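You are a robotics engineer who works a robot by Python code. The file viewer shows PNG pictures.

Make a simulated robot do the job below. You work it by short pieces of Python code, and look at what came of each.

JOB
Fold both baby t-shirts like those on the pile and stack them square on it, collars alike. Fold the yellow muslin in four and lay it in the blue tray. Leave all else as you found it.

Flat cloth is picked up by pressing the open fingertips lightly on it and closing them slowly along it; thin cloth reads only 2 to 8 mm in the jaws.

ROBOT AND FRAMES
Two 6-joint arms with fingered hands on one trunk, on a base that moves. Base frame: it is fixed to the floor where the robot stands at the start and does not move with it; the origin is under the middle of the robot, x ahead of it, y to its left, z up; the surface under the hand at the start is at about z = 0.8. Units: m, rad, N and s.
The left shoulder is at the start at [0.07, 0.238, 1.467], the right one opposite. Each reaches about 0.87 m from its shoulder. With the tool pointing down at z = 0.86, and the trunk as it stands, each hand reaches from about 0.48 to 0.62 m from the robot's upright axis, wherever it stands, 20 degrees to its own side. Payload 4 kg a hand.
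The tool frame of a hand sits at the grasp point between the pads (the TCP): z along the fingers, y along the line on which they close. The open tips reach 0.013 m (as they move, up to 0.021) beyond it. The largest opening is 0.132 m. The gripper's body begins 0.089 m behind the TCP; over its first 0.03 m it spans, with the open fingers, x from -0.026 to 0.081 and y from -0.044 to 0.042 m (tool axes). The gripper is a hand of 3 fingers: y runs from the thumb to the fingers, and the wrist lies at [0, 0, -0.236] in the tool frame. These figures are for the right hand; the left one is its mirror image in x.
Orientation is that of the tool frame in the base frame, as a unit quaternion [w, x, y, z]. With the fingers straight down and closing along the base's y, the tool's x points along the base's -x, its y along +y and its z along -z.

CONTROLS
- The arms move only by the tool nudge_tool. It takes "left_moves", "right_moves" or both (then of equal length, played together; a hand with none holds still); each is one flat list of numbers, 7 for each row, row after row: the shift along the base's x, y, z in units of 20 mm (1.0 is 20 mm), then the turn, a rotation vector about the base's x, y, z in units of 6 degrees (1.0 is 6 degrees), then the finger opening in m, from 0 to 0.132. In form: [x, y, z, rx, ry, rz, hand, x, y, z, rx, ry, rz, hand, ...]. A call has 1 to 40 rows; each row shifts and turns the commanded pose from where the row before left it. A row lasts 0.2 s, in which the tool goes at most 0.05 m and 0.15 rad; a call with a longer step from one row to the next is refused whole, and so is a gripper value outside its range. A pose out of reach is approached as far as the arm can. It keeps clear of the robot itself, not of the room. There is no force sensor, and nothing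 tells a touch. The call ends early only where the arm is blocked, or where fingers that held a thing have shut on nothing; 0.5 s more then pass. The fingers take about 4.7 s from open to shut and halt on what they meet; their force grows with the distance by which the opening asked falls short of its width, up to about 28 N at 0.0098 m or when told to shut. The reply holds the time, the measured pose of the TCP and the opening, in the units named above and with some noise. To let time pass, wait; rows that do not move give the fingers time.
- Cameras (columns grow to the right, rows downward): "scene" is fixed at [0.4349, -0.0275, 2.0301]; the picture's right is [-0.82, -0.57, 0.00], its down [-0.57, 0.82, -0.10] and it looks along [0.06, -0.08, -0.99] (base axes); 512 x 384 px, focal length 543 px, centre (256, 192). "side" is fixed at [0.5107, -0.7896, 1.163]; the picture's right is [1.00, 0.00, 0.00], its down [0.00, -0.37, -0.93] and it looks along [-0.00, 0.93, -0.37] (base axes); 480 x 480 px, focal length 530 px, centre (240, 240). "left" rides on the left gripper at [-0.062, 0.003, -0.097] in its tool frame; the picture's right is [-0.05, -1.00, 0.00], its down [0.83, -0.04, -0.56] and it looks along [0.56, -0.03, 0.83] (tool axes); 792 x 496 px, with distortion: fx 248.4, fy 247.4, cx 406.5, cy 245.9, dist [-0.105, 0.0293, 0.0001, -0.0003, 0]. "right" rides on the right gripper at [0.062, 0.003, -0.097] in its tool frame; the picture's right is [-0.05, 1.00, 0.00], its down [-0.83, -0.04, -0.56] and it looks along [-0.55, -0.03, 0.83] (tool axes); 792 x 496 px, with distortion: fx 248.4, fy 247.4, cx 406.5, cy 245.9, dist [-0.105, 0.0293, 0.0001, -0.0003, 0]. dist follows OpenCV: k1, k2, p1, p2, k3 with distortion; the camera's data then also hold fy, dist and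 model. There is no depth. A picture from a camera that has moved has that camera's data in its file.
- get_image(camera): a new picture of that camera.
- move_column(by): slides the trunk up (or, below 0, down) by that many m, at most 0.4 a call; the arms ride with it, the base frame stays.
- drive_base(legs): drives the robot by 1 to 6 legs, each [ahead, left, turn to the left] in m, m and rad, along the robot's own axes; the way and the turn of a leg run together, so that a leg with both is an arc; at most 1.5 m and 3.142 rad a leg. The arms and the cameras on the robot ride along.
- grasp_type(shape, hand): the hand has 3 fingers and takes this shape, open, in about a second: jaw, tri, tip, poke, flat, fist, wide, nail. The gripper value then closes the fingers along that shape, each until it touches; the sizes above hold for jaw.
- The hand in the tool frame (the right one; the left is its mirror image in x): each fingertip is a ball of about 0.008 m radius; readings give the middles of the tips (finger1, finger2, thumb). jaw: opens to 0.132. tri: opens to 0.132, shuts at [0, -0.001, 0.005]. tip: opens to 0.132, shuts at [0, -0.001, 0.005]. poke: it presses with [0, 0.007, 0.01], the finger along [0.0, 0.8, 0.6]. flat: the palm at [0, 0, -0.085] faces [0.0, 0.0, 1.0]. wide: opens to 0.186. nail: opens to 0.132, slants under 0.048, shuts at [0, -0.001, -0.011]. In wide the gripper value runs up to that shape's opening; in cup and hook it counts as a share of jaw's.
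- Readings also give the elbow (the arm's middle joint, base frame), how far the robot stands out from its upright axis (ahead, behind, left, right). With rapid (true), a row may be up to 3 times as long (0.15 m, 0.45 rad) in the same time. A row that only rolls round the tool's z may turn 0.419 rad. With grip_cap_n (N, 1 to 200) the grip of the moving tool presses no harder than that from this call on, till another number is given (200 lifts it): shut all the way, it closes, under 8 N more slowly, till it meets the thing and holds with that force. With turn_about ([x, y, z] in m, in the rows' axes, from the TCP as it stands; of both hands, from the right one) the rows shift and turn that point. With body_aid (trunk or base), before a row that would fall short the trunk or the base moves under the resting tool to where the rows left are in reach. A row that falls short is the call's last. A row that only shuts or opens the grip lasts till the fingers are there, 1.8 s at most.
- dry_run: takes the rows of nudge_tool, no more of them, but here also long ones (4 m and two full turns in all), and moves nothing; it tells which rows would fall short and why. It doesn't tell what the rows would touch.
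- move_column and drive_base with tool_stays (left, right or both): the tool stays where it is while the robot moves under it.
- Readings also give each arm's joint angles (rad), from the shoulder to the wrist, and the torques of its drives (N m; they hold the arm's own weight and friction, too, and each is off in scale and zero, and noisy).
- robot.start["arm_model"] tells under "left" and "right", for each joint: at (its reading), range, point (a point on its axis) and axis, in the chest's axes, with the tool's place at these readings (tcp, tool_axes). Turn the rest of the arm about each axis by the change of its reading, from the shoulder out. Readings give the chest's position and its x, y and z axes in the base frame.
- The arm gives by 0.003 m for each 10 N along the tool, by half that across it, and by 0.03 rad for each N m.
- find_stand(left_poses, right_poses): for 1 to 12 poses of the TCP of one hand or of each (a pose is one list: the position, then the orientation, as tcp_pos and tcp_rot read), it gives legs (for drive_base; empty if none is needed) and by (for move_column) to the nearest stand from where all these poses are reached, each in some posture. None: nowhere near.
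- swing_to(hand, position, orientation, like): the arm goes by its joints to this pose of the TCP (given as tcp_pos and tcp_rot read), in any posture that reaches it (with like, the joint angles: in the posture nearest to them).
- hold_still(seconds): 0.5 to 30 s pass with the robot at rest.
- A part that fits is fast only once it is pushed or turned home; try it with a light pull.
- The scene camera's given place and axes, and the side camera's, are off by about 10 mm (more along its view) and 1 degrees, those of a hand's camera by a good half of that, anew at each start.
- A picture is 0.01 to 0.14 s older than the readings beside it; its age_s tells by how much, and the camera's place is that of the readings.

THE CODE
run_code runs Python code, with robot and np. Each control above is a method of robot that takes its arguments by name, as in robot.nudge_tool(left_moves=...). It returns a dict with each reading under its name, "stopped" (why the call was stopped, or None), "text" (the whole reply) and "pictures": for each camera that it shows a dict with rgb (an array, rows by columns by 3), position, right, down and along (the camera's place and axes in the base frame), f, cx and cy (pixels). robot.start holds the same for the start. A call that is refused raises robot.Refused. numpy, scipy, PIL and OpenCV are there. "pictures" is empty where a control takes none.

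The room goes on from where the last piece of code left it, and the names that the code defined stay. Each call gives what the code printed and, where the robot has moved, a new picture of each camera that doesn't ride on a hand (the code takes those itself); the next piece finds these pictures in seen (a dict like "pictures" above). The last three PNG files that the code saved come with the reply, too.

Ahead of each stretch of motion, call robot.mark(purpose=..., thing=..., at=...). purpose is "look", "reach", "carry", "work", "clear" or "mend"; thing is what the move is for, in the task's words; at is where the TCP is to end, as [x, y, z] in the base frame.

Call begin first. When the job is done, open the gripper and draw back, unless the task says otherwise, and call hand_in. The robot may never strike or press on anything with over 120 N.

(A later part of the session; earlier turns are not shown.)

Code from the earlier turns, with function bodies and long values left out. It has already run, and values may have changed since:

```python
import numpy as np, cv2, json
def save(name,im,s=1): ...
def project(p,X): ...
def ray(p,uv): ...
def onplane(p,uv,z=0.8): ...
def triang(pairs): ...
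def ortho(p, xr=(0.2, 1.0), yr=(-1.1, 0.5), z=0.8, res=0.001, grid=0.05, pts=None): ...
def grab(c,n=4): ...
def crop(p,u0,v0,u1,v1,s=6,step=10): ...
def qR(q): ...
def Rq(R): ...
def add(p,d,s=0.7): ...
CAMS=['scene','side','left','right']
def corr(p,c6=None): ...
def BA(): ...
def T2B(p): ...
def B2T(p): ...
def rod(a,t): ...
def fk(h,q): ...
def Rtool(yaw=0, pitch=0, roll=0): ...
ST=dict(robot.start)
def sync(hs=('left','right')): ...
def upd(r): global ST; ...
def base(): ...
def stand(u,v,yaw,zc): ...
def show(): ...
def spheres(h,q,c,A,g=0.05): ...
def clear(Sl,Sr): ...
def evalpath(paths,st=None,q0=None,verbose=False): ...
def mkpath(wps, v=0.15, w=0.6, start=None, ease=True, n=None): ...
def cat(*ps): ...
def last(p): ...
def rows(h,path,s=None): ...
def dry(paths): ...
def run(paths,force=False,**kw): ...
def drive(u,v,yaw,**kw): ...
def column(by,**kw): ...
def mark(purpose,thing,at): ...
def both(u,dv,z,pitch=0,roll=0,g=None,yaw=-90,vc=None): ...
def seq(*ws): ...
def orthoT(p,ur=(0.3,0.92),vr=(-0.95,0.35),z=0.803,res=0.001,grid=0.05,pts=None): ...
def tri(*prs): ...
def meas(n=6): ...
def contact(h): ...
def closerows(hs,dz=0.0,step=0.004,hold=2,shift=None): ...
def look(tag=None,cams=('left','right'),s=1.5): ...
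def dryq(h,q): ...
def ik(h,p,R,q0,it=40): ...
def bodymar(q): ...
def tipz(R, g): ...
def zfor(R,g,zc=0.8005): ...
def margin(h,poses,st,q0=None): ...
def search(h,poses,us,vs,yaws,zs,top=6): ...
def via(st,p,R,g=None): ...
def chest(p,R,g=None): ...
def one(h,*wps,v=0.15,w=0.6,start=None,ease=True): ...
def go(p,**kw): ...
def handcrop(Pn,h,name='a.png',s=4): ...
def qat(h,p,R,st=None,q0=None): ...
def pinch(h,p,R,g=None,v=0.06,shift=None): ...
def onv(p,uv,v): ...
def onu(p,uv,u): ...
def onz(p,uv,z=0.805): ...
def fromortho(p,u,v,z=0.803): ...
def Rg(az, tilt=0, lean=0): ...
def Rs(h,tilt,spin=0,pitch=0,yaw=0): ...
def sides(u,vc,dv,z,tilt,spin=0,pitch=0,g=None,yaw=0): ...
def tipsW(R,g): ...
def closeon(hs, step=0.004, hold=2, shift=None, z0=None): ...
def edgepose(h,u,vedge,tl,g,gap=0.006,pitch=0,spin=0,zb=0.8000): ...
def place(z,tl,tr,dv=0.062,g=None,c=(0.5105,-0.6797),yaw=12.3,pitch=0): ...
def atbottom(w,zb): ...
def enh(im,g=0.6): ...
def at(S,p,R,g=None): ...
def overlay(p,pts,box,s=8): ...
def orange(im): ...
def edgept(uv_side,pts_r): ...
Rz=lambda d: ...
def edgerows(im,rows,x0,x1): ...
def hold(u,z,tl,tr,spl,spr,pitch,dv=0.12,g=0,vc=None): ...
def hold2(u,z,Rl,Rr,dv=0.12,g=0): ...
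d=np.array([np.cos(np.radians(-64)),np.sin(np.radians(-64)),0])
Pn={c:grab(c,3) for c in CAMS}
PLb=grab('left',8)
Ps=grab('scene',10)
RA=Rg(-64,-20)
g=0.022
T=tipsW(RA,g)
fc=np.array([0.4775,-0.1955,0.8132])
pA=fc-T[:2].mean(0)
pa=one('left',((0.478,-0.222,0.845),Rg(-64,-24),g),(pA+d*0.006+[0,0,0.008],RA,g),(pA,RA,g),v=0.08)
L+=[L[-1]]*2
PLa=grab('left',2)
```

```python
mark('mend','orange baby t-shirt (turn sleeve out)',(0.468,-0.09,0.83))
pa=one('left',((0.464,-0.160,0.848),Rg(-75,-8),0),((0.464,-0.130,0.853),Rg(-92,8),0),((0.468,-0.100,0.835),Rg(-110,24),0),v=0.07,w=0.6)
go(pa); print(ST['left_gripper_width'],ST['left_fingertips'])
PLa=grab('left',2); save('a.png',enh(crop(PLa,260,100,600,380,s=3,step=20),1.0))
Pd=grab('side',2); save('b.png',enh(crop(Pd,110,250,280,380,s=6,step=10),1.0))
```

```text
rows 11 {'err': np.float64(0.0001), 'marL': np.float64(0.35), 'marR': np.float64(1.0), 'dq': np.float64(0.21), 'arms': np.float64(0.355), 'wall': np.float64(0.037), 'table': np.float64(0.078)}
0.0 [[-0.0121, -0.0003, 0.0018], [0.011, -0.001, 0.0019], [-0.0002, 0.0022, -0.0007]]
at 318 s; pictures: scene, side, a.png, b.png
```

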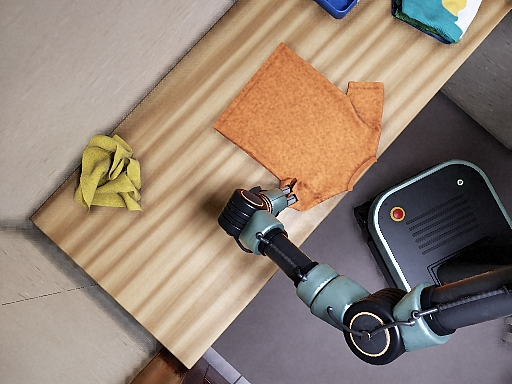

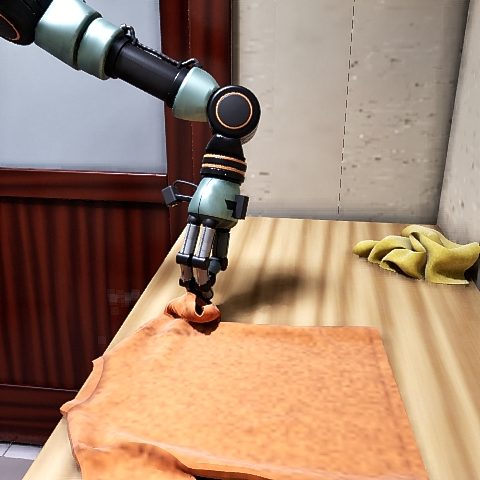

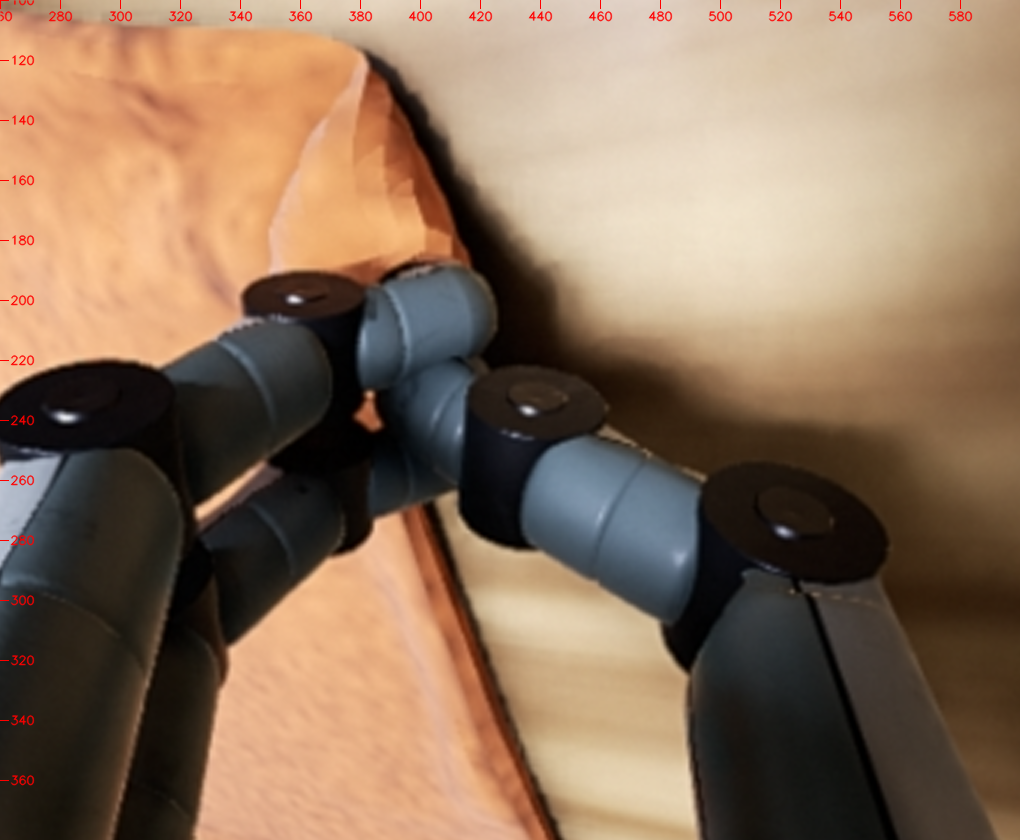

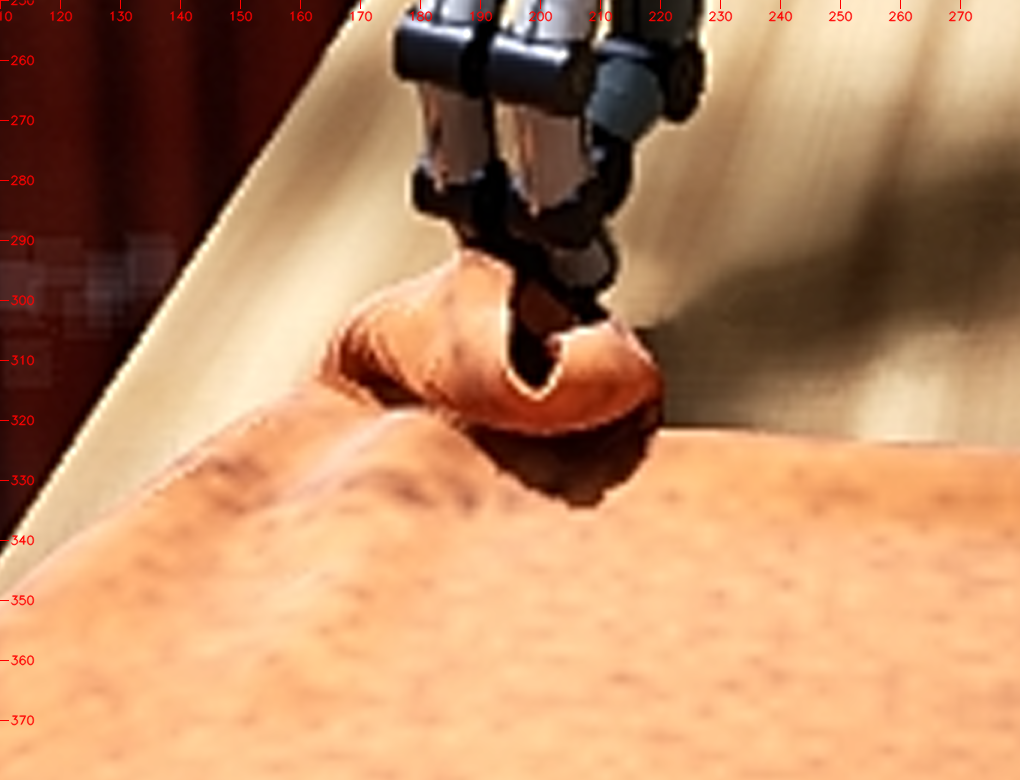

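```python
R=Rg(-120,28)
pa=one('left',((0.477,-0.080,zfor(R,0,0.8045)),R,0),v=0.06,w=0.6); go(pa)
p1=(np.array([0.479,-0.076,zfor(R,0.018,0.8045)]),R,0.018)
go(cat({'left':[p1]},one('left',((0.485,-0.066,0.855),Rg(-122,10),0.022),v=0.07,start={'left':p1})))
PLa=grab('left',4); save('a.png',enh(crop(PLa,220,60,560,380,s=3,step=20),1.0))
Pd=grab('side',4); save('b.png',enh(crop(Pd,110,250,280,380,s=6,step=10),1.0))
```

```text
rows 4 {'err': np.float64(0.0001), 'marL': np.float64(0.56), 'marR': np.float64(1.0), 'dq': np.float64(0.13), 'arms': np.float64(0.355), 'wall': np.float64(0.038), 'table': np.float64(0.064)}
rows 5 {'err': np.float64(0.0002), 'marL': np.float64(0.55), 'marR': np.float64(1.0), 'dq': np.float64(0.2), 'arms': np.float64(0.355), 'wall': np.float64(0.038), 'table': np.float64(0.068)}
at 321 s; pictures: scene, side, a.png, b.png
```

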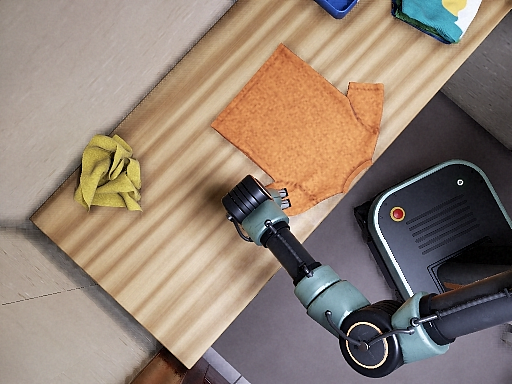

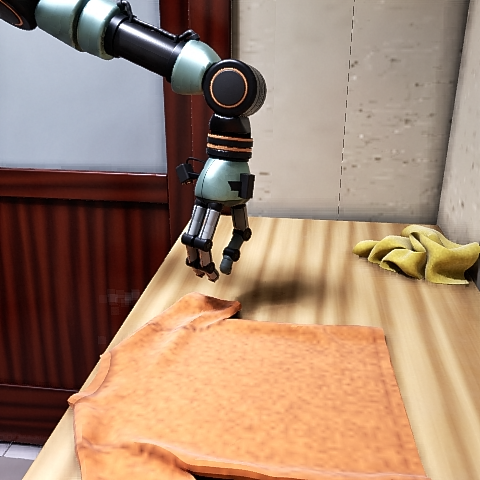

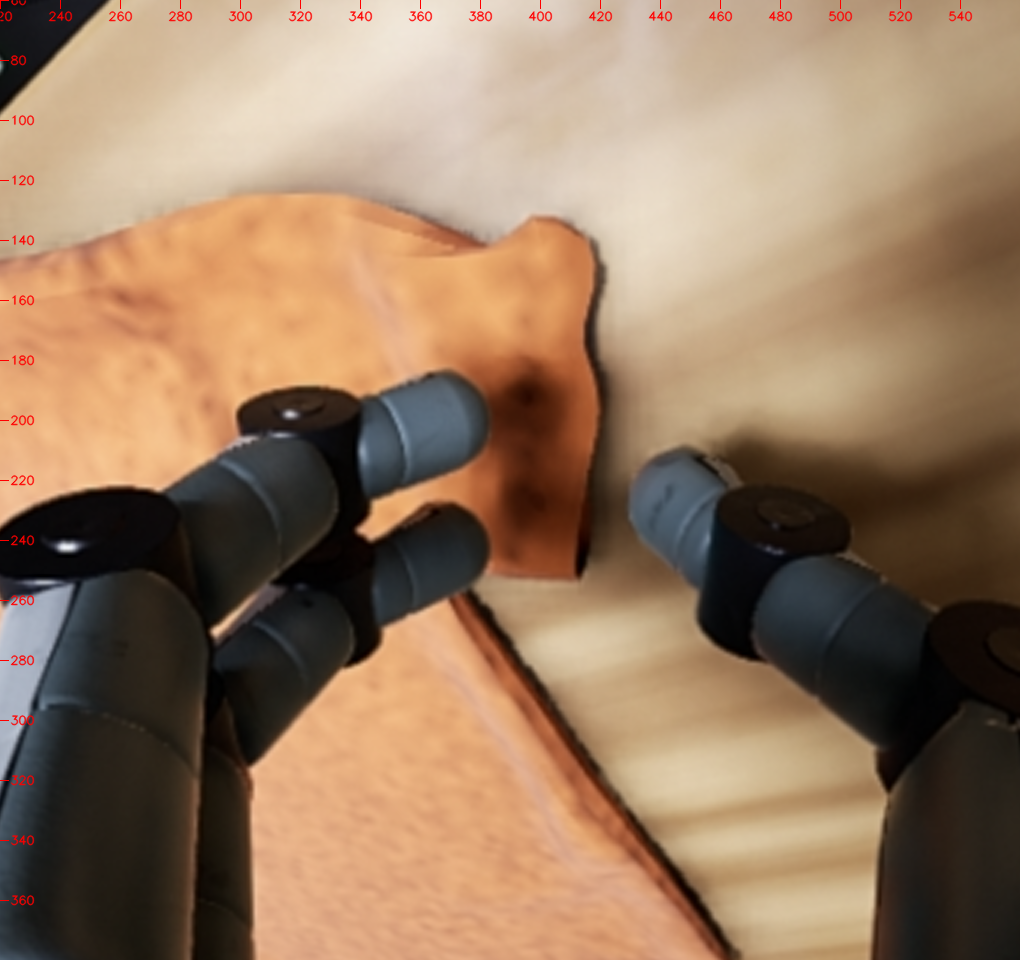

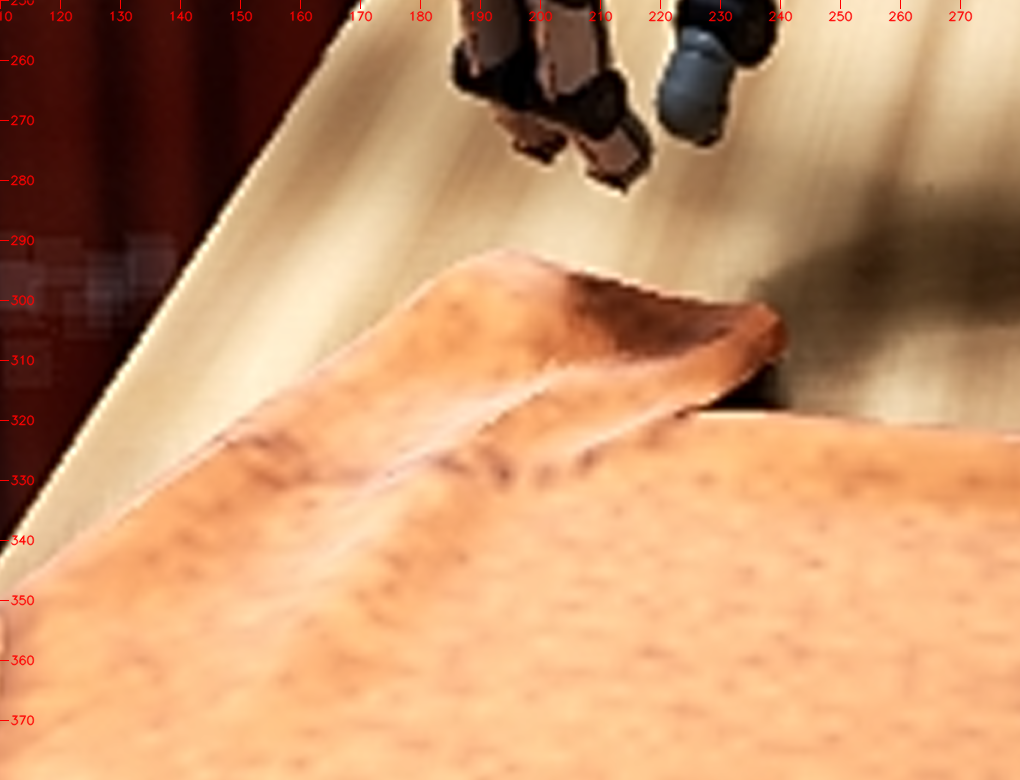

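```python
Ps=grab('scene',10)
print('cuff',tri((PLa,(414,133)),(Pd,(196,291))),tri((PLa,(414,252)),(Pd,(237,301))), onz(PLa,(420,145),0.805),onz(PLa,(420,195),0.805),onz(PLa,(415,245),0.805))
save('a.png',orthoT(Ps,(0.34,0.76),(-0.5,-0.02),0.805,0.0005,0.02))
save('b.png',orthoT(PLa,(0.38,0.60),(-0.22,-0.0),0.806,0.00025,0.02))
```

```text
cuff (array([ 0.4519, -0.0555,  0.8113]), array([0.0006, 0.0006])) (array([ 0.5168, -0.0897,  0.8183]), array([0.0006, 0.0006])) [ 0.4591 -0.0569  0.805 ] [ 0.4868 -0.0712  0.805 ] [ 0.5195 -0.0922  0.805 ]
at 321 s; pictures: a.png, b.png
```

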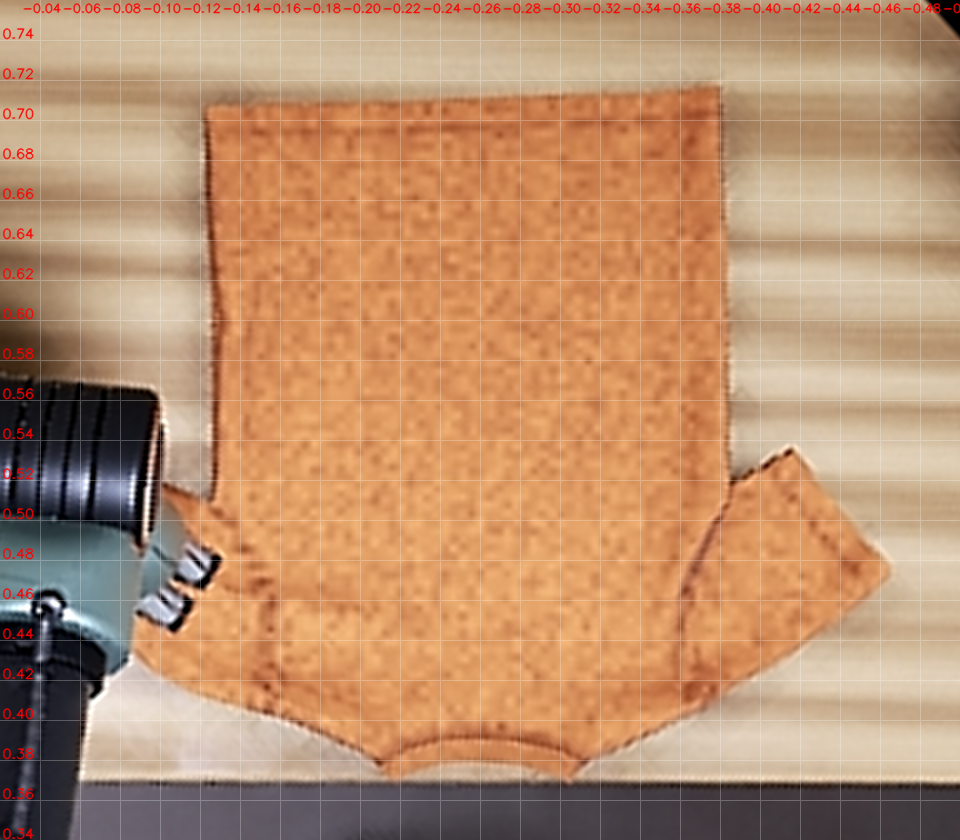

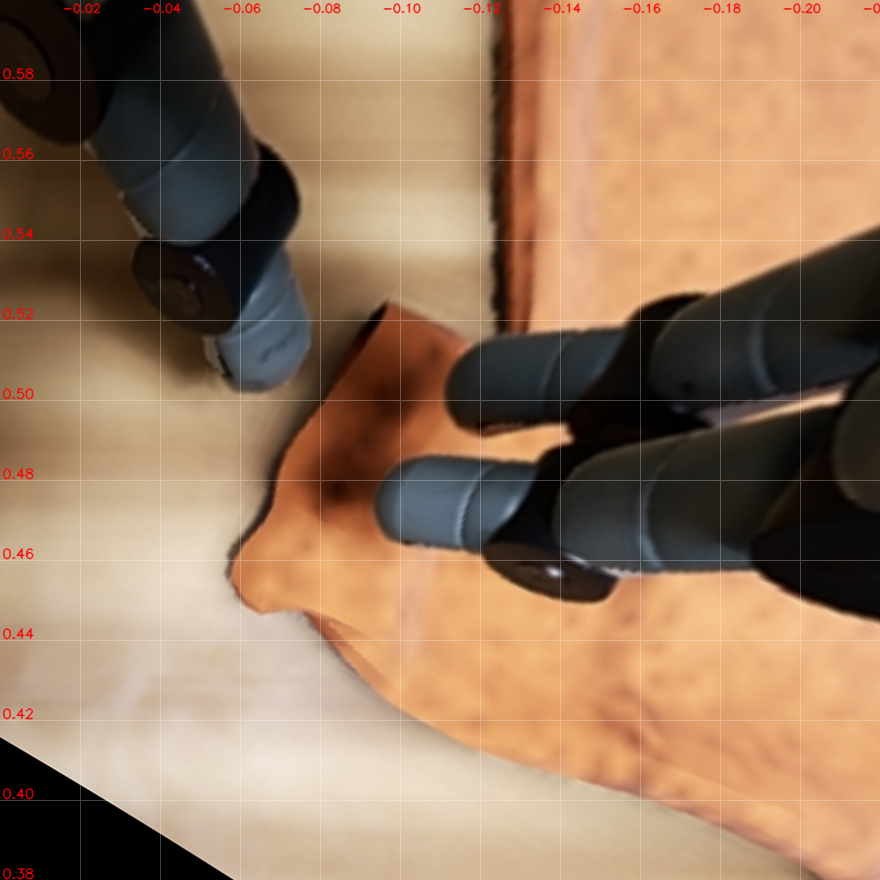

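```python
RA=Rg(-119,3); g=0.022; n=np.array([np.cos(np.radians(61)),np.sin(np.radians(61)),0])
pA=np.array([0.4855,-0.0715,0])-n*0.0205; pA[2]=zfor(RA,g,0.8003); print(pA)
mark('reach','orange baby t-shirt (left cuff)',pA)
go(one('left',(pA,RA,g),v=0.06))
go(closeon(['left'],shift={'left':-n*0.004})); show()
PLa=grab('left',2); save('a.png',enh(crop(PLa,260,100,600,380,s=3,step=20),1.0))
```

```text
[ 0.4755614  -0.0894297   0.81334124]
rows 6 {'err': np.float64(0.0001), 'marL': np.float64(0.71), 'marR': np.float64(1.0), 'dq': np.float64(0.06), 'arms': np.float64(0.355), 'wall': np.float64(0.038), 'table': np.float64(0.067)}
rows 8 {'err': np.float64(0.0001), 'marL': np.float64(0.7), 'marR': np.float64(1.0), 'dq': np.float64(0.0), 'arms': np.float64(0.355), 'wall': np.float64(0.037), 'table': np.float64(0.067)}
t 324.7 chest [-0.012 -0.439  1.421] yaw -21.7 travel [-0.867, 0.073] out [0.5, 0.26, 0.56, 0.29]
left [ 0.4735 -0.0935  0.8144] err [-0.1 -0.5  1.5] rot err 0.005 w 0.0063 tips [[-0.0125, 0.0057, 0.0026], [0.0126, 0.0085, 0.0034], [0.0001, -0.0053, 0.001]] 
   q [-0.23, 0.74, 0.0, 1.384, 0.833, -1.222, -1.855] tau [3.42, 14.92, -0.05, 2.83, 0.0, -0.1, 0.03]
right [ 0.3323 -0.771   0.9197] err [-0.2 -0.4 -0.2] rot err 0.000 w 0.025 tips [[0.0116, 0.0202, 0.005], [-0.0118, 0.021, 0.005], [-0.0002, -0.0219, 0.0043]] 
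   q [-0.01, -0.023, 0.0, 1.829, 0.192, -1.672, 0.051] tau [7.21, -0.72, -0.13, 6.34, 0.24, 0.09, 0.04]
at 325 s; pictures: scene, side, a.png
```

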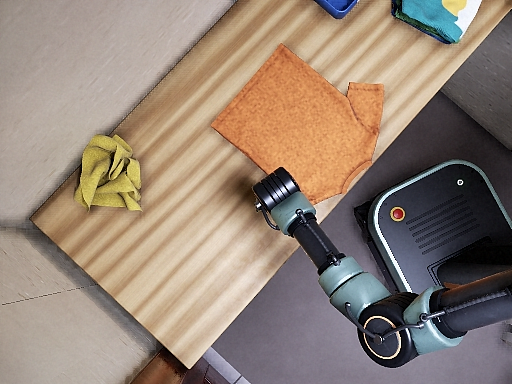

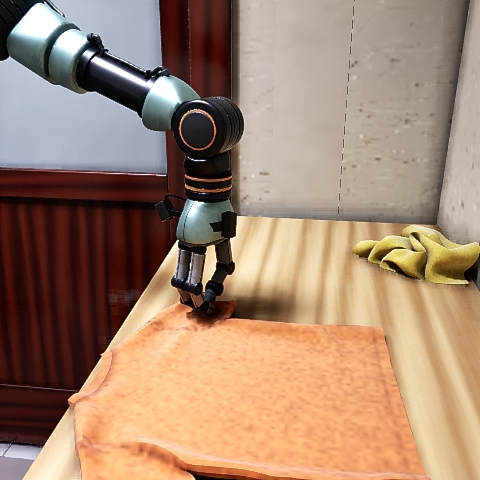

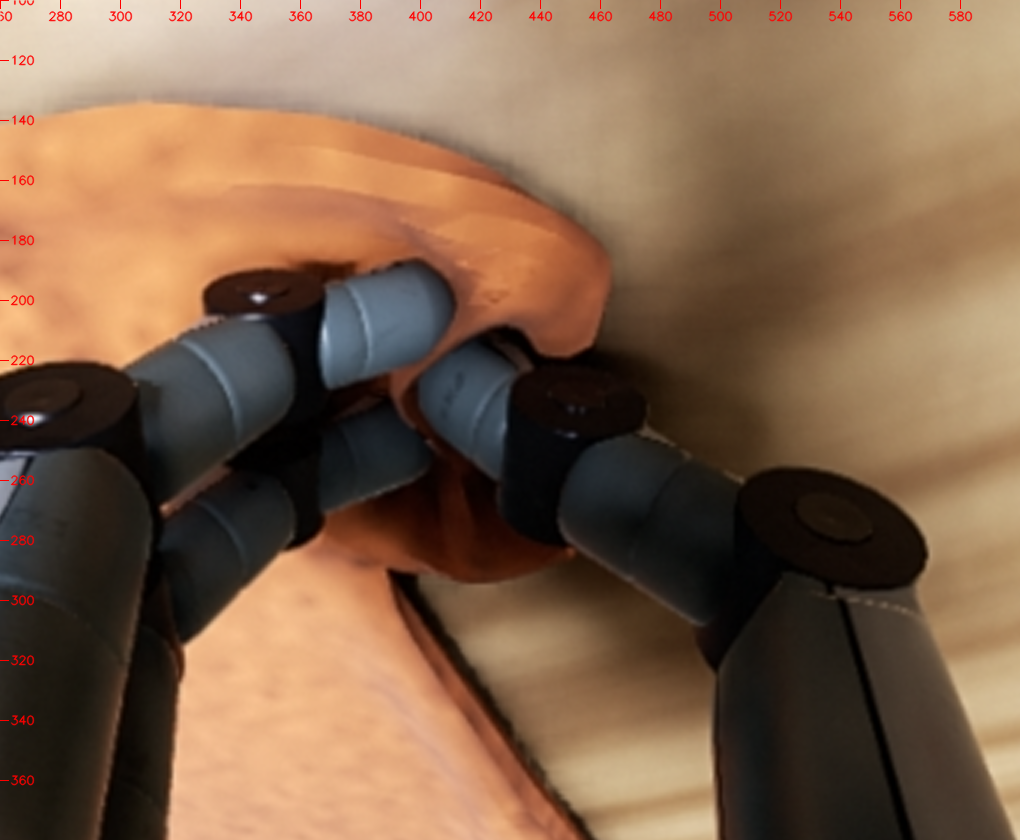

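```python
mark('work','orange baby t-shirt (fold left side)',(0.476,-0.268,0.838))
pa=one('left',((0.474,-0.122,0.862),Rg(-108,0),0),((0.474,-0.185,0.892),Rg(-90,-12),0),((0.475,-0.238,0.872),Rg(-74,-25),0),((0.476,-0.264,0.841),Rg(-64,-33),0),v=0.1,w=0.6)
go(pa); show()
Pn={c:grab(c,3) for c in CAMS}
save('a.png',Pn['left']['rgb'],1.7); save('b.png',orthoT(Pn['scene'],(0.34,0.76),(-0.5,-0.02),0.812,0.0005,0.02)); save('c.png',Pn['side']['rgb'],2)
```

```text
rows 13 {'err': np.float64(0.0002), 'marL': np.float64(0.15), 'marR': np.float64(1.0), 'dq': np.float64(0.18), 'arms': np.float64(0.307), 'wall': np.float64(0.037), 'table': np.float64(0.077)}
t 327.8 chest [-0.011 -0.44   1.421] yaw -21.7 travel [-0.867, 0.073] out [0.54, 0.26, 0.37, 0.29]
left [ 0.4755 -0.2656  0.843 ] err [-0.5 -1.6  2. ] rot err 0.002 w 0.0063 tips [[-0.0125, 0.0057, 0.0026], [0.0116, 0.0069, 0.0032], [0.0001, -0.0053, 0.001]] 
   q [0.241, 0.037, 0.0, 1.185, -0.363, -1.843, -0.78] tau [9.05, 2.06, -0.37, 3.98, -0.33, -0.28, -0.01]
right [ 0.3321 -0.7716  0.9196] err [-0.3 -1.  -0.3] rot err 0.000 w 0.025 tips [[0.0116, 0.0202, 0.005], [-0.0118, 0.021, 0.005], [-0.0002, -0.0219, 0.0043]] 
   q [-0.014, -0.023, 0.0, 1.833, 0.192, -1.672, 0.051] tau [6.91, -0.25, -0.25, 6.47, 0.27, 0.07, 0.1]
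at 328 s; pictures: scene, side, a.png, b.png, c.png
```

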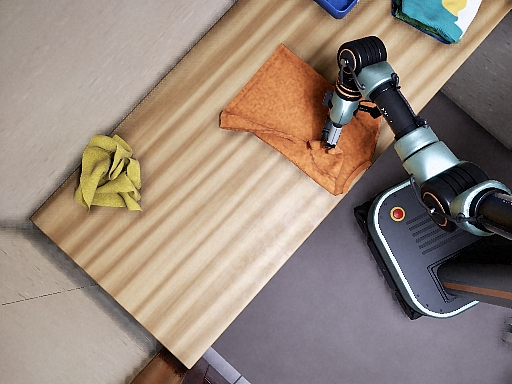

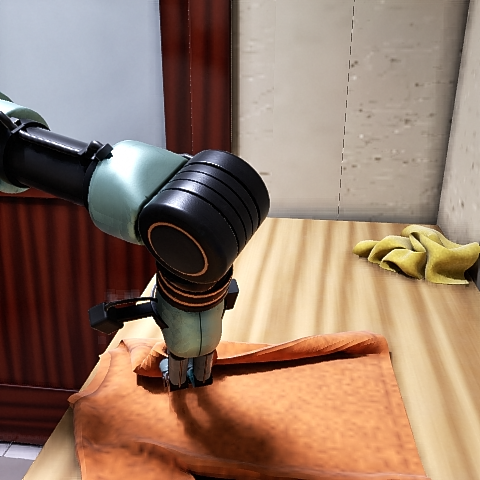

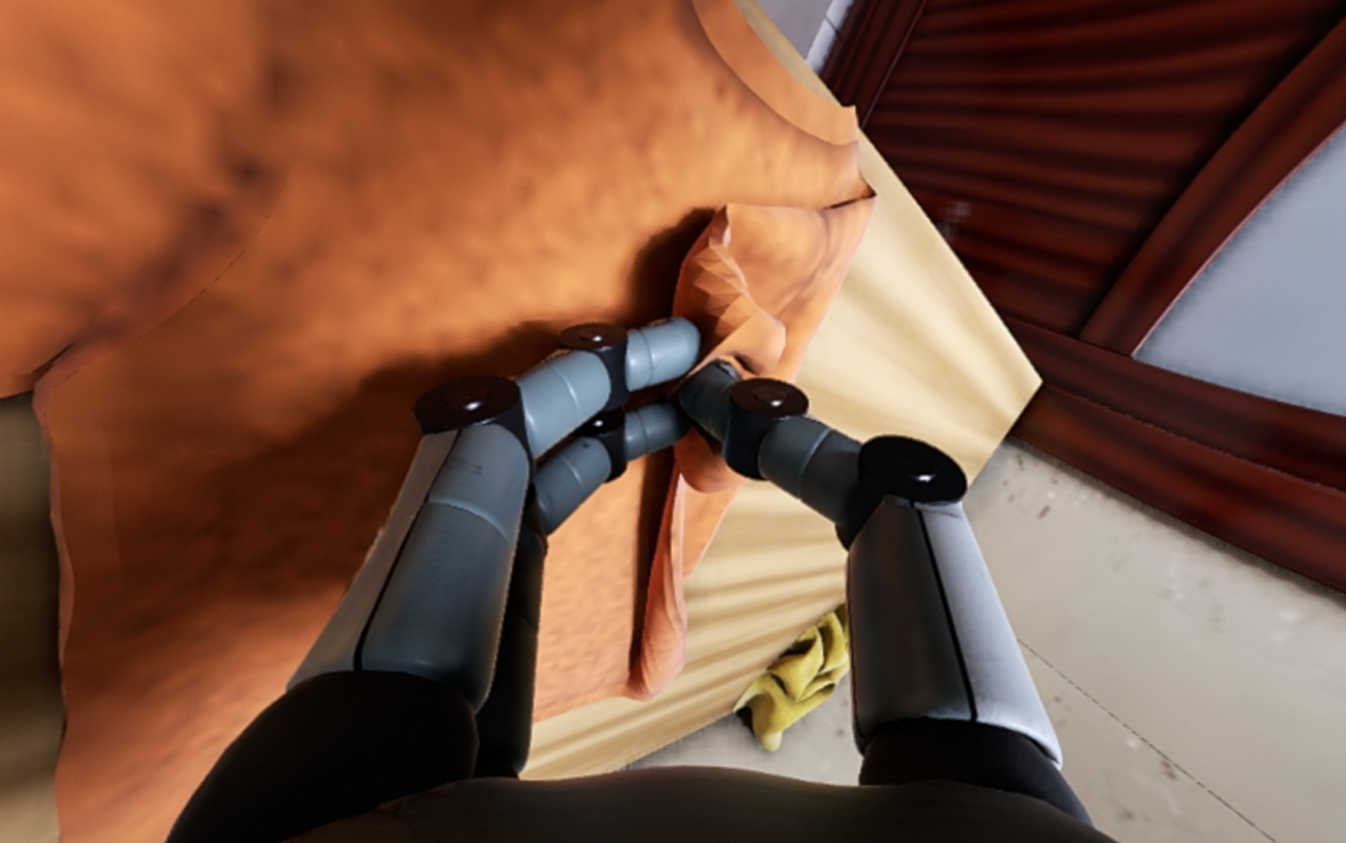

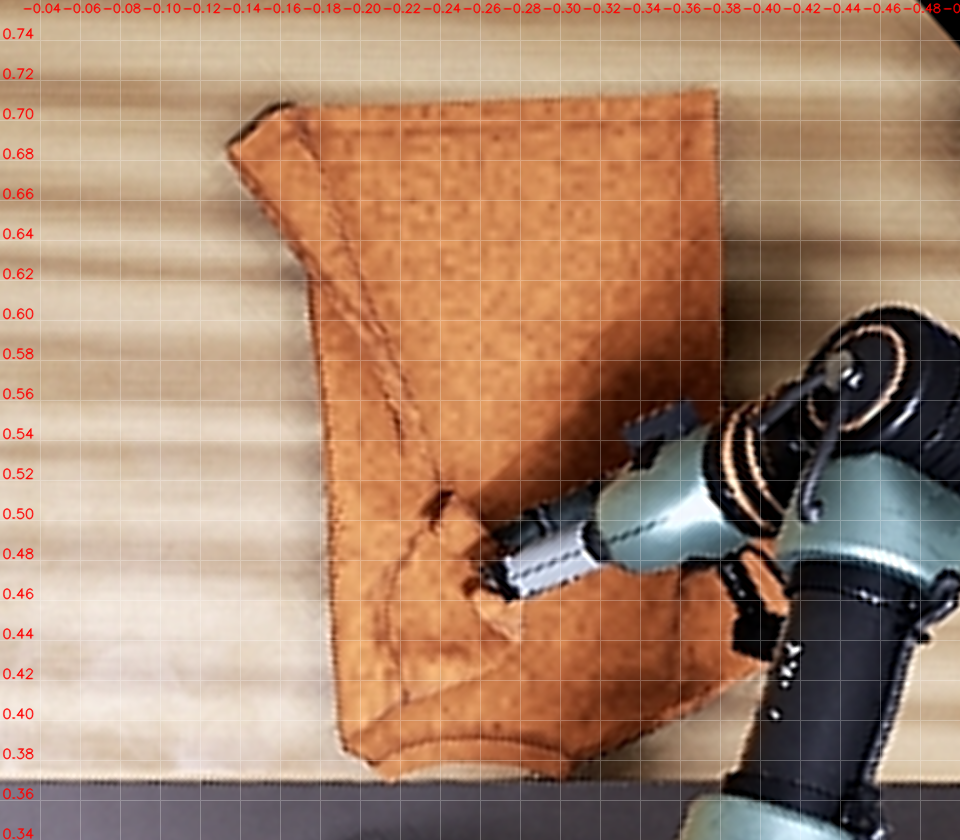

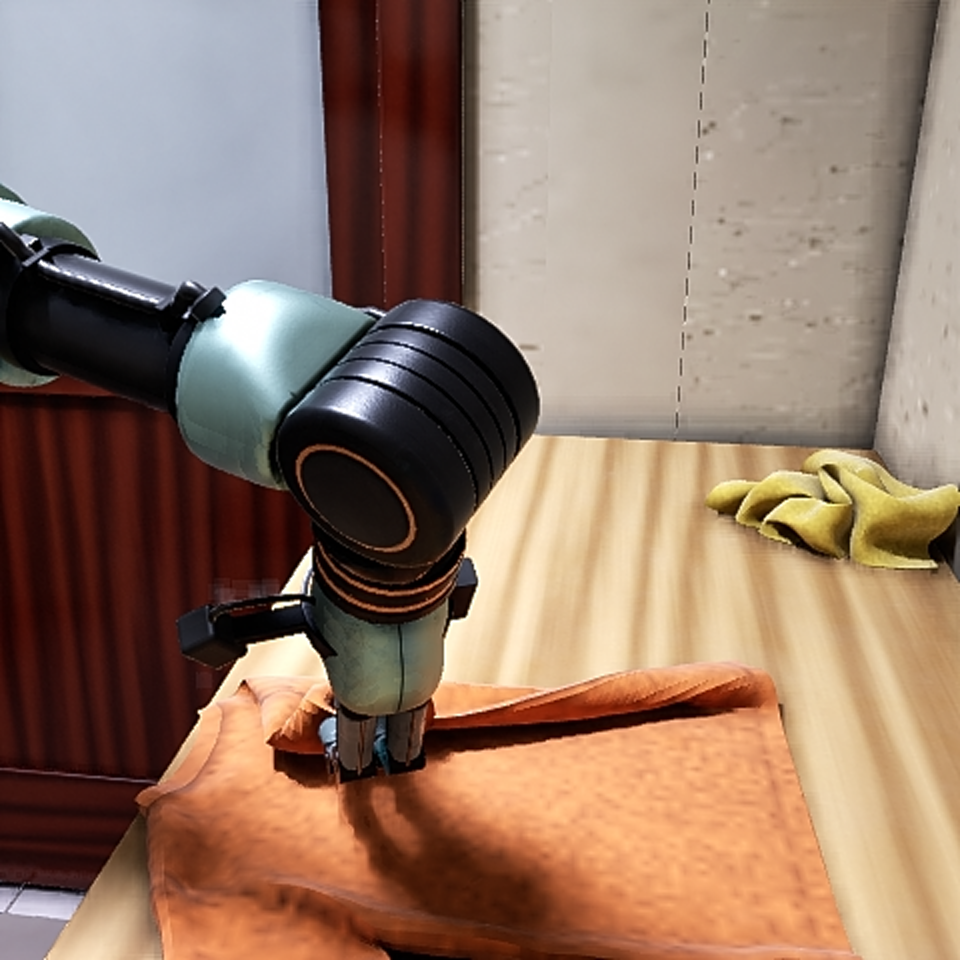

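```python
R1=Rg(-64,-33); R2_=Rg(-66,-8); R3=Rg(-66,4)
a=one('left',((0.477,-0.268,zfor(R1,0,0.8125)),R1,0),v=0.06)
p1=(np.array([0.477,-0.269,zfor(R1,0.014,0.811)]),R1,0.014)
b=one('left',((0.484,-0.292,zfor(R2_,0.02,0.8125)),R2_,0.02),((0.497,-0.330,zfor(R3,0.02,0.8145)),R3,0.02),((0.50,-0.36,0.86),Rg(-60,4),0.022),v=0.07,w=0.5,start={'left':p1})
go(cat(a,{'left':[p1]},b)); show()
Pn={c:grab(c,4) for c in CAMS}
save('a.png',Pn['left']['rgb'],1.7); save('b.png',orthoT(Pn['scene'],(0.34,0.76),(-0.5,-0.02),0.812,0.0005,0.02)); save('c.png',Pn['side']['rgb'],2)
```

```text
rows 16 {'err': np.float64(0.0002), 'marL': np.float64(0.17), 'marR': np.float64(1.0), 'dq': np.float64(0.1), 'arms': np.float64(0.304), 'wall': np.float64(0.037), 'table': np.float64(0.069)}
t 332.3 chest [-0.011 -0.44   1.421] yaw -21.7 travel [-0.867, 0.073] out [0.5, 0.26, 0.32, 0.29]
left [ 0.4997 -0.3607  0.8608] err [-0.3 -0.7  0.8] rot err 0.006 w 0.0221 tips [[-0.0122, 0.0194, 0.0052], [0.0121, 0.0188, 0.005], [-0.0006, -0.0212, 0.0036]] 
   q [0.052, 0.103, 0.0, 1.59, 0.15, -1.585, -0.67] tau [7.8, 3.42, 0.06, 4.46, 0.1, 0.07, 0.07]
right [ 0.332  -0.7716  0.9195] err [-0.4 -1.1 -0.4] rot err 0.000 w 0.025 tips [[0.0116, 0.0202, 0.005], [-0.0118, 0.021, 0.005], [-0.0002, -0.0219, 0.0043]] 
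   q [-0.012, -0.023, 0.0, 1.831, 0.192, -1.672, 0.051] tau [7.22, -0.47, -0.33, 6.15, 0.23, 0.09, 0.11]
at 332 s; pictures: scene, side, a.png, b.png, c.png
```

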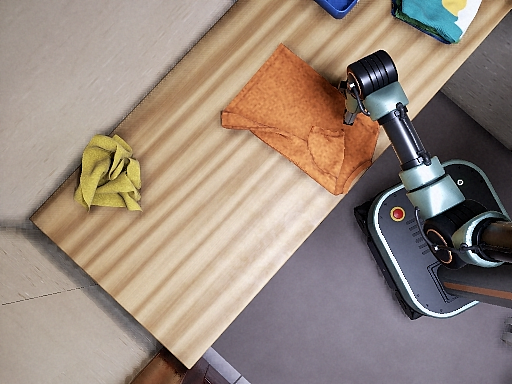

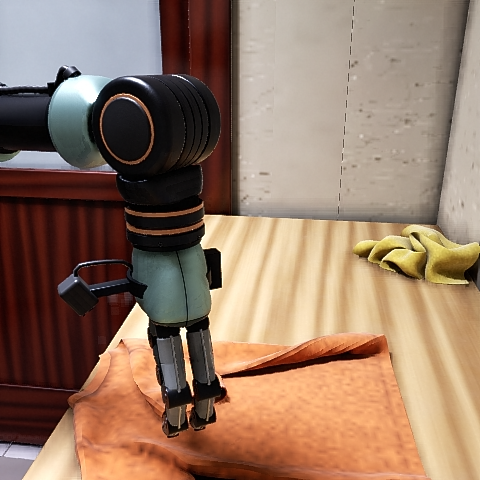

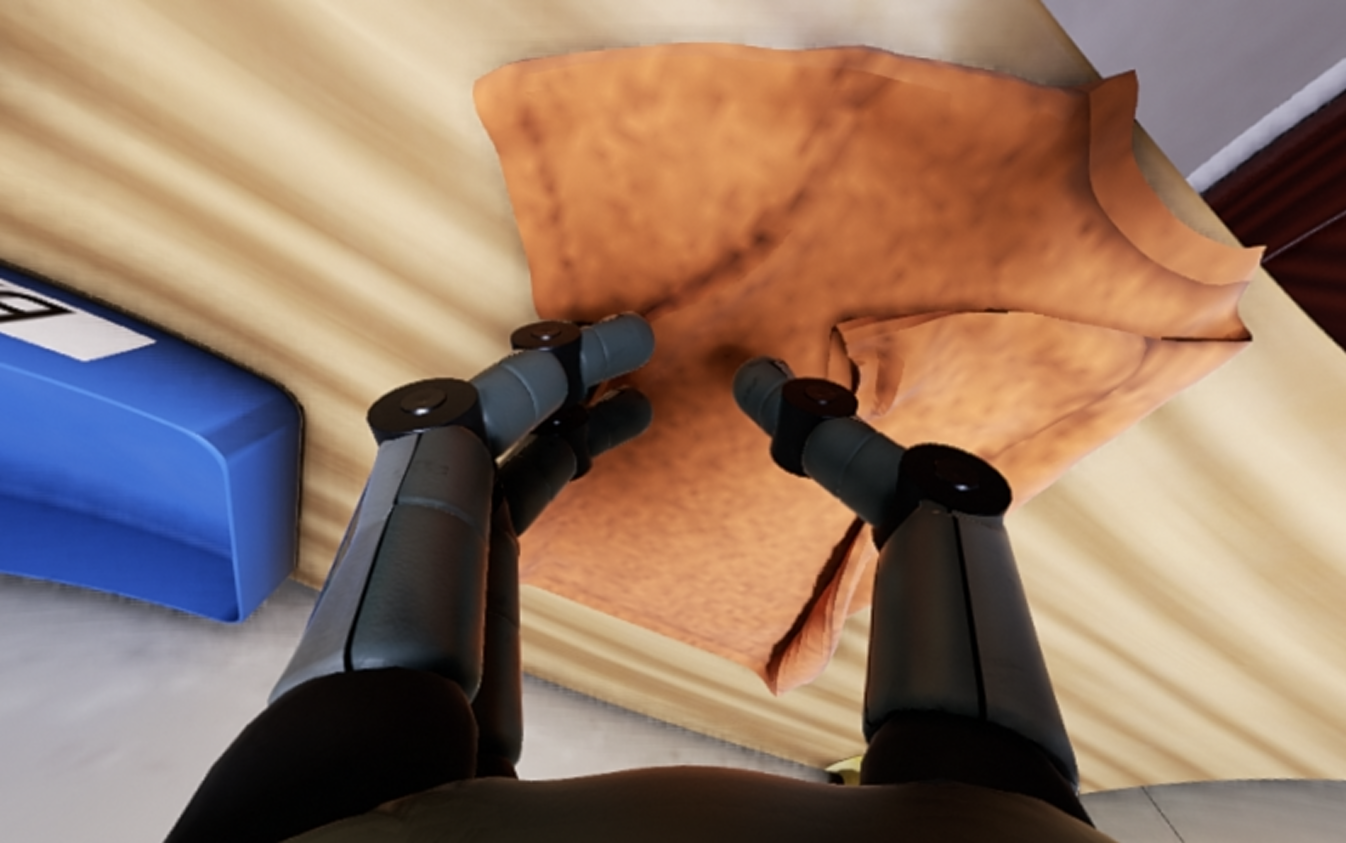

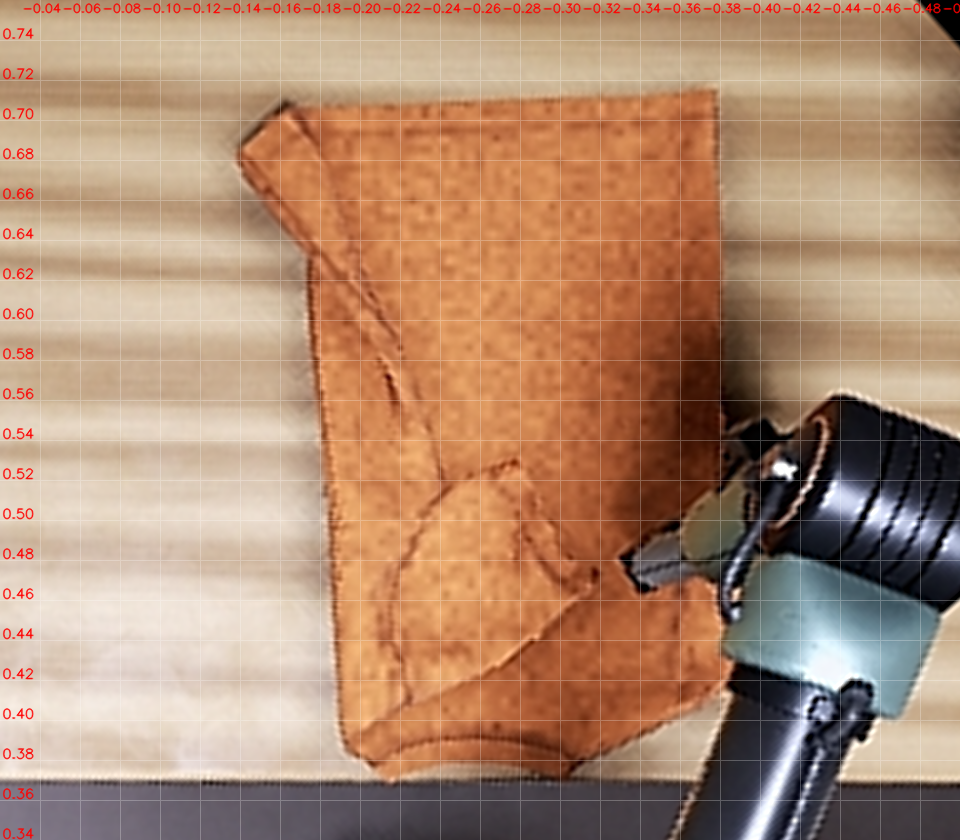

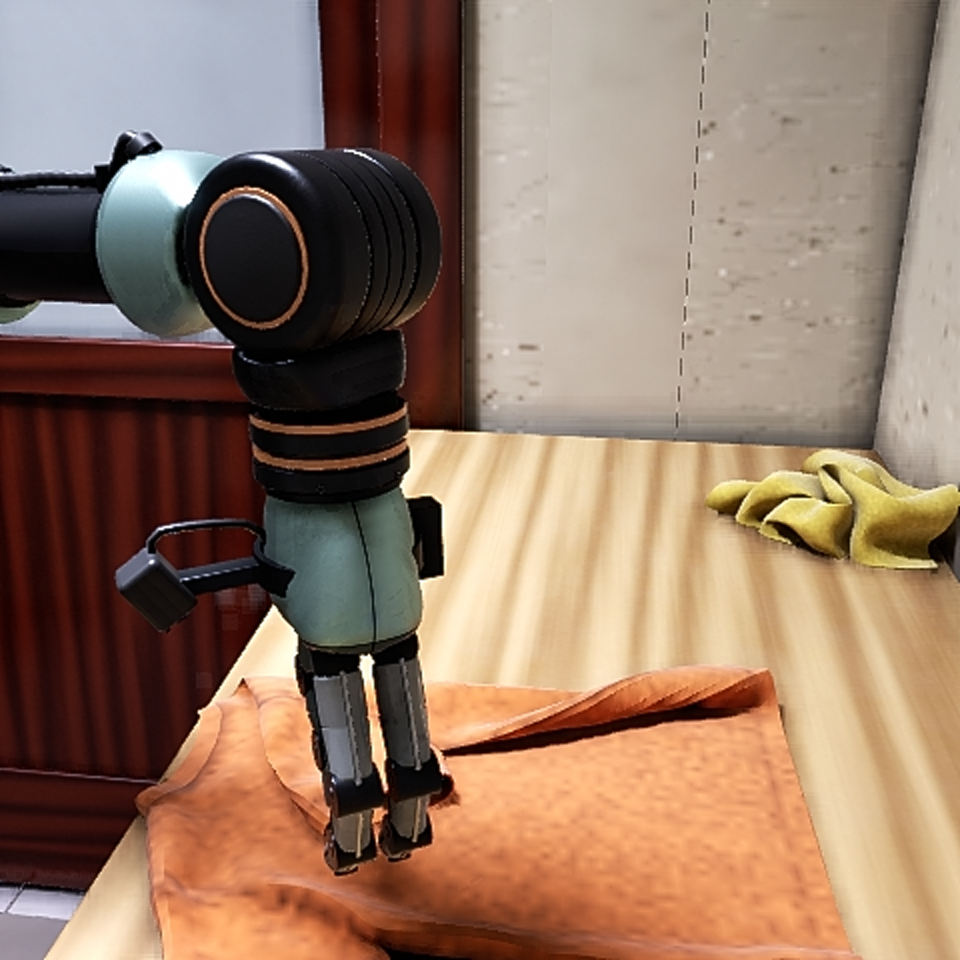

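```python
PLa=Pn['left']
a_=onz(PLa,(279,52),0.806); b_=onz(PLa,(313,180),0.806); print(a_,b_,onz(PLa,(298,110),0.806))
RB=Rg(-52,3,-6); g=0.022; n=np.array([np.cos(np.radians(-52)),np.sin(np.radians(-52)),0])
pB=np.array([0.508,-0.4385,0])-n*0.0195; pB[2]=zfor(RB,g,0.8000); print(pB)
pa=one('left',(pB+[0,0.008,0.03],Rg(-54,4,-6),g),(pB,RB,g),v=0.09)
print(evalpath(pa)[0],dry(pa))
save('a.png',overlay(PLa,[(pB+t,(0,0,255)) for t in tipsW(RB,g)],(240,10,440,210),s=4.5))
```

```text
[ 0.4757 -0.4648  0.806 ] [ 0.533  -0.4208  0.806 ] [ 0.4975 -0.4451  0.806 ]
[ 0.4959946  -0.42313379  0.8132312 ]
{'err': np.float64(0.0), 'marL': np.float64(0.1), 'marR': np.float64(1.0), 'dq': np.float64(0.08), 'arms': np.float64(0.268), 'wall': np.float64(0.037), 'table': np.float64(0.067)} every row is in reach
left fingertips at the last pose, as now bent (base frame): [[0.442, -0.501, 0.812], [0.463, -0.489, 0.809], [0.432, -0.462, 0.809]]
at 332 s; pictures: scene, side, a.png
```

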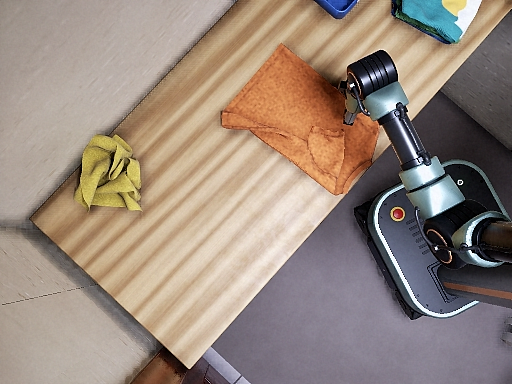

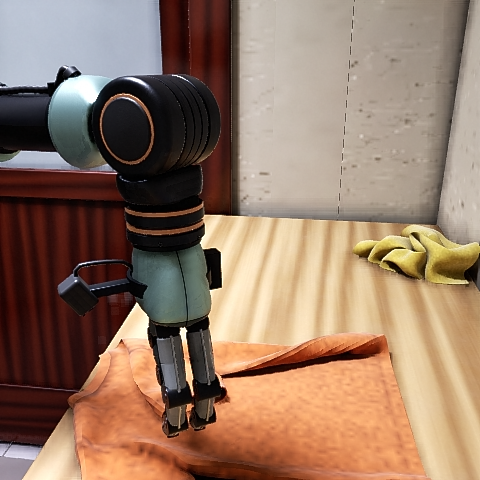

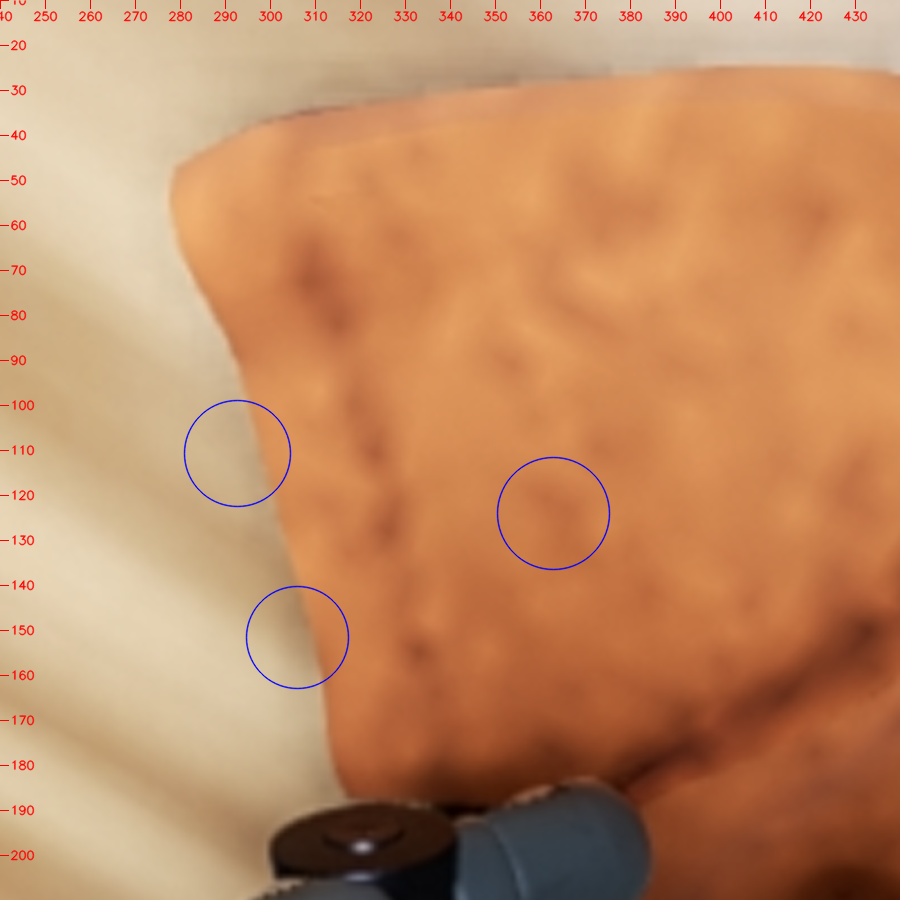

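```python
mark('reach','orange baby t-shirt (right cuff)',pB)
go(pa); go(closeon(['left'],shift={'left':-n*0.004})); w_=ST['left_gripper_width']; print(w_,ST['left_fingertips'])
if w_>0.003:
    mark('work','orange baby t-shirt (fold right side)',(0.489,-0.25,0.845))
    pa=one('left',((0.493,-0.394,0.863),Rg(-66,10,-4),0),((0.491,-0.330,0.894),Rg(-88,22),0),((0.490,-0.277,0.875),Rg(-108,33),0),((0.489,-0.252,0.847),Rg(-120,40),0),v=0.1,w=0.6)
    go(pa); show()
Pn={c:grab(c,3) for c in CAMS}
save('a.png',Pn['left']['rgb'],1.7); save('b.png',orthoT(Pn['scene'],(0.34,0.76),(-0.5,-0.02),0.812,0.0005,0.02)); save('c.png',Pn['side']['rgb'],2)
```

```text
rows 6 {'err': np.float64(0.0), 'marL': np.float64(0.1), 'marR': np.float64(1.0), 'dq': np.float64(0.08), 'arms': np.float64(0.268), 'wall': np.float64(0.037), 'table': np.float64(0.067)}
rows 8 {'err': np.float64(0.0001), 'marL': np.float64(0.1), 'marR': np.float64(1.0), 'dq': np.float64(0.0), 'arms': np.float64(0.271), 'wall': np.float64(0.037), 'table': np.float64(0.067)}
0.0044 [[-0.0122, 0.0045, 0.0027], [0.0125, 0.0062, 0.0035], [-0.0002, -0.0054, 0.0013]]
rows 13 {'err': np.float64(0.0001), 'marL': np.float64(0.1), 'marR': np.float64(1.0), 'dq': np.float64(0.21), 'arms': np.float64(0.273), 'wall': np.float64(0.036), 'table': np.float64(0.078)}
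t 339.4 chest [-0.011 -0.439  1.421] yaw -21.7 travel [-0.867, 0.073] out [0.5, 0.26, 0.57, 0.29]
left [ 0.4885 -0.252   0.8475] err [-0.5 -0.   0.5] rot err 0.008 w 0.0042 tips [[-0.0126, 0.0041, 0.0024], [0.0125, 0.0062, 0.0035], [0.0004, -0.0055, 0.0009]] 
   q [0.182, 0.546, 0.0, 0.963, 1.189, -1.592, -2.142] tau [7.61, 12.84, -0.33, 2.99, 0.45, -0.32, 0.05]
right [ 0.3322 -0.771   0.9197] err [-0.3 -0.4 -0.2] rot err 0.000 w 0.025 tips [[0.0116, 0.0202, 0.005], [-0.0118, 0.021, 0.005], [-0.0002, -0.0219, 0.0043]] 
   q [-0.014, -0.023, 0.0, 1.833, 0.192, -1.672, 0.051] tau [6.9, -1.29, -0.23, 6.73, 0.24, 0.12, 0.06]
at 340 s; pictures: scene, side, a.png, b.png, c.png
```

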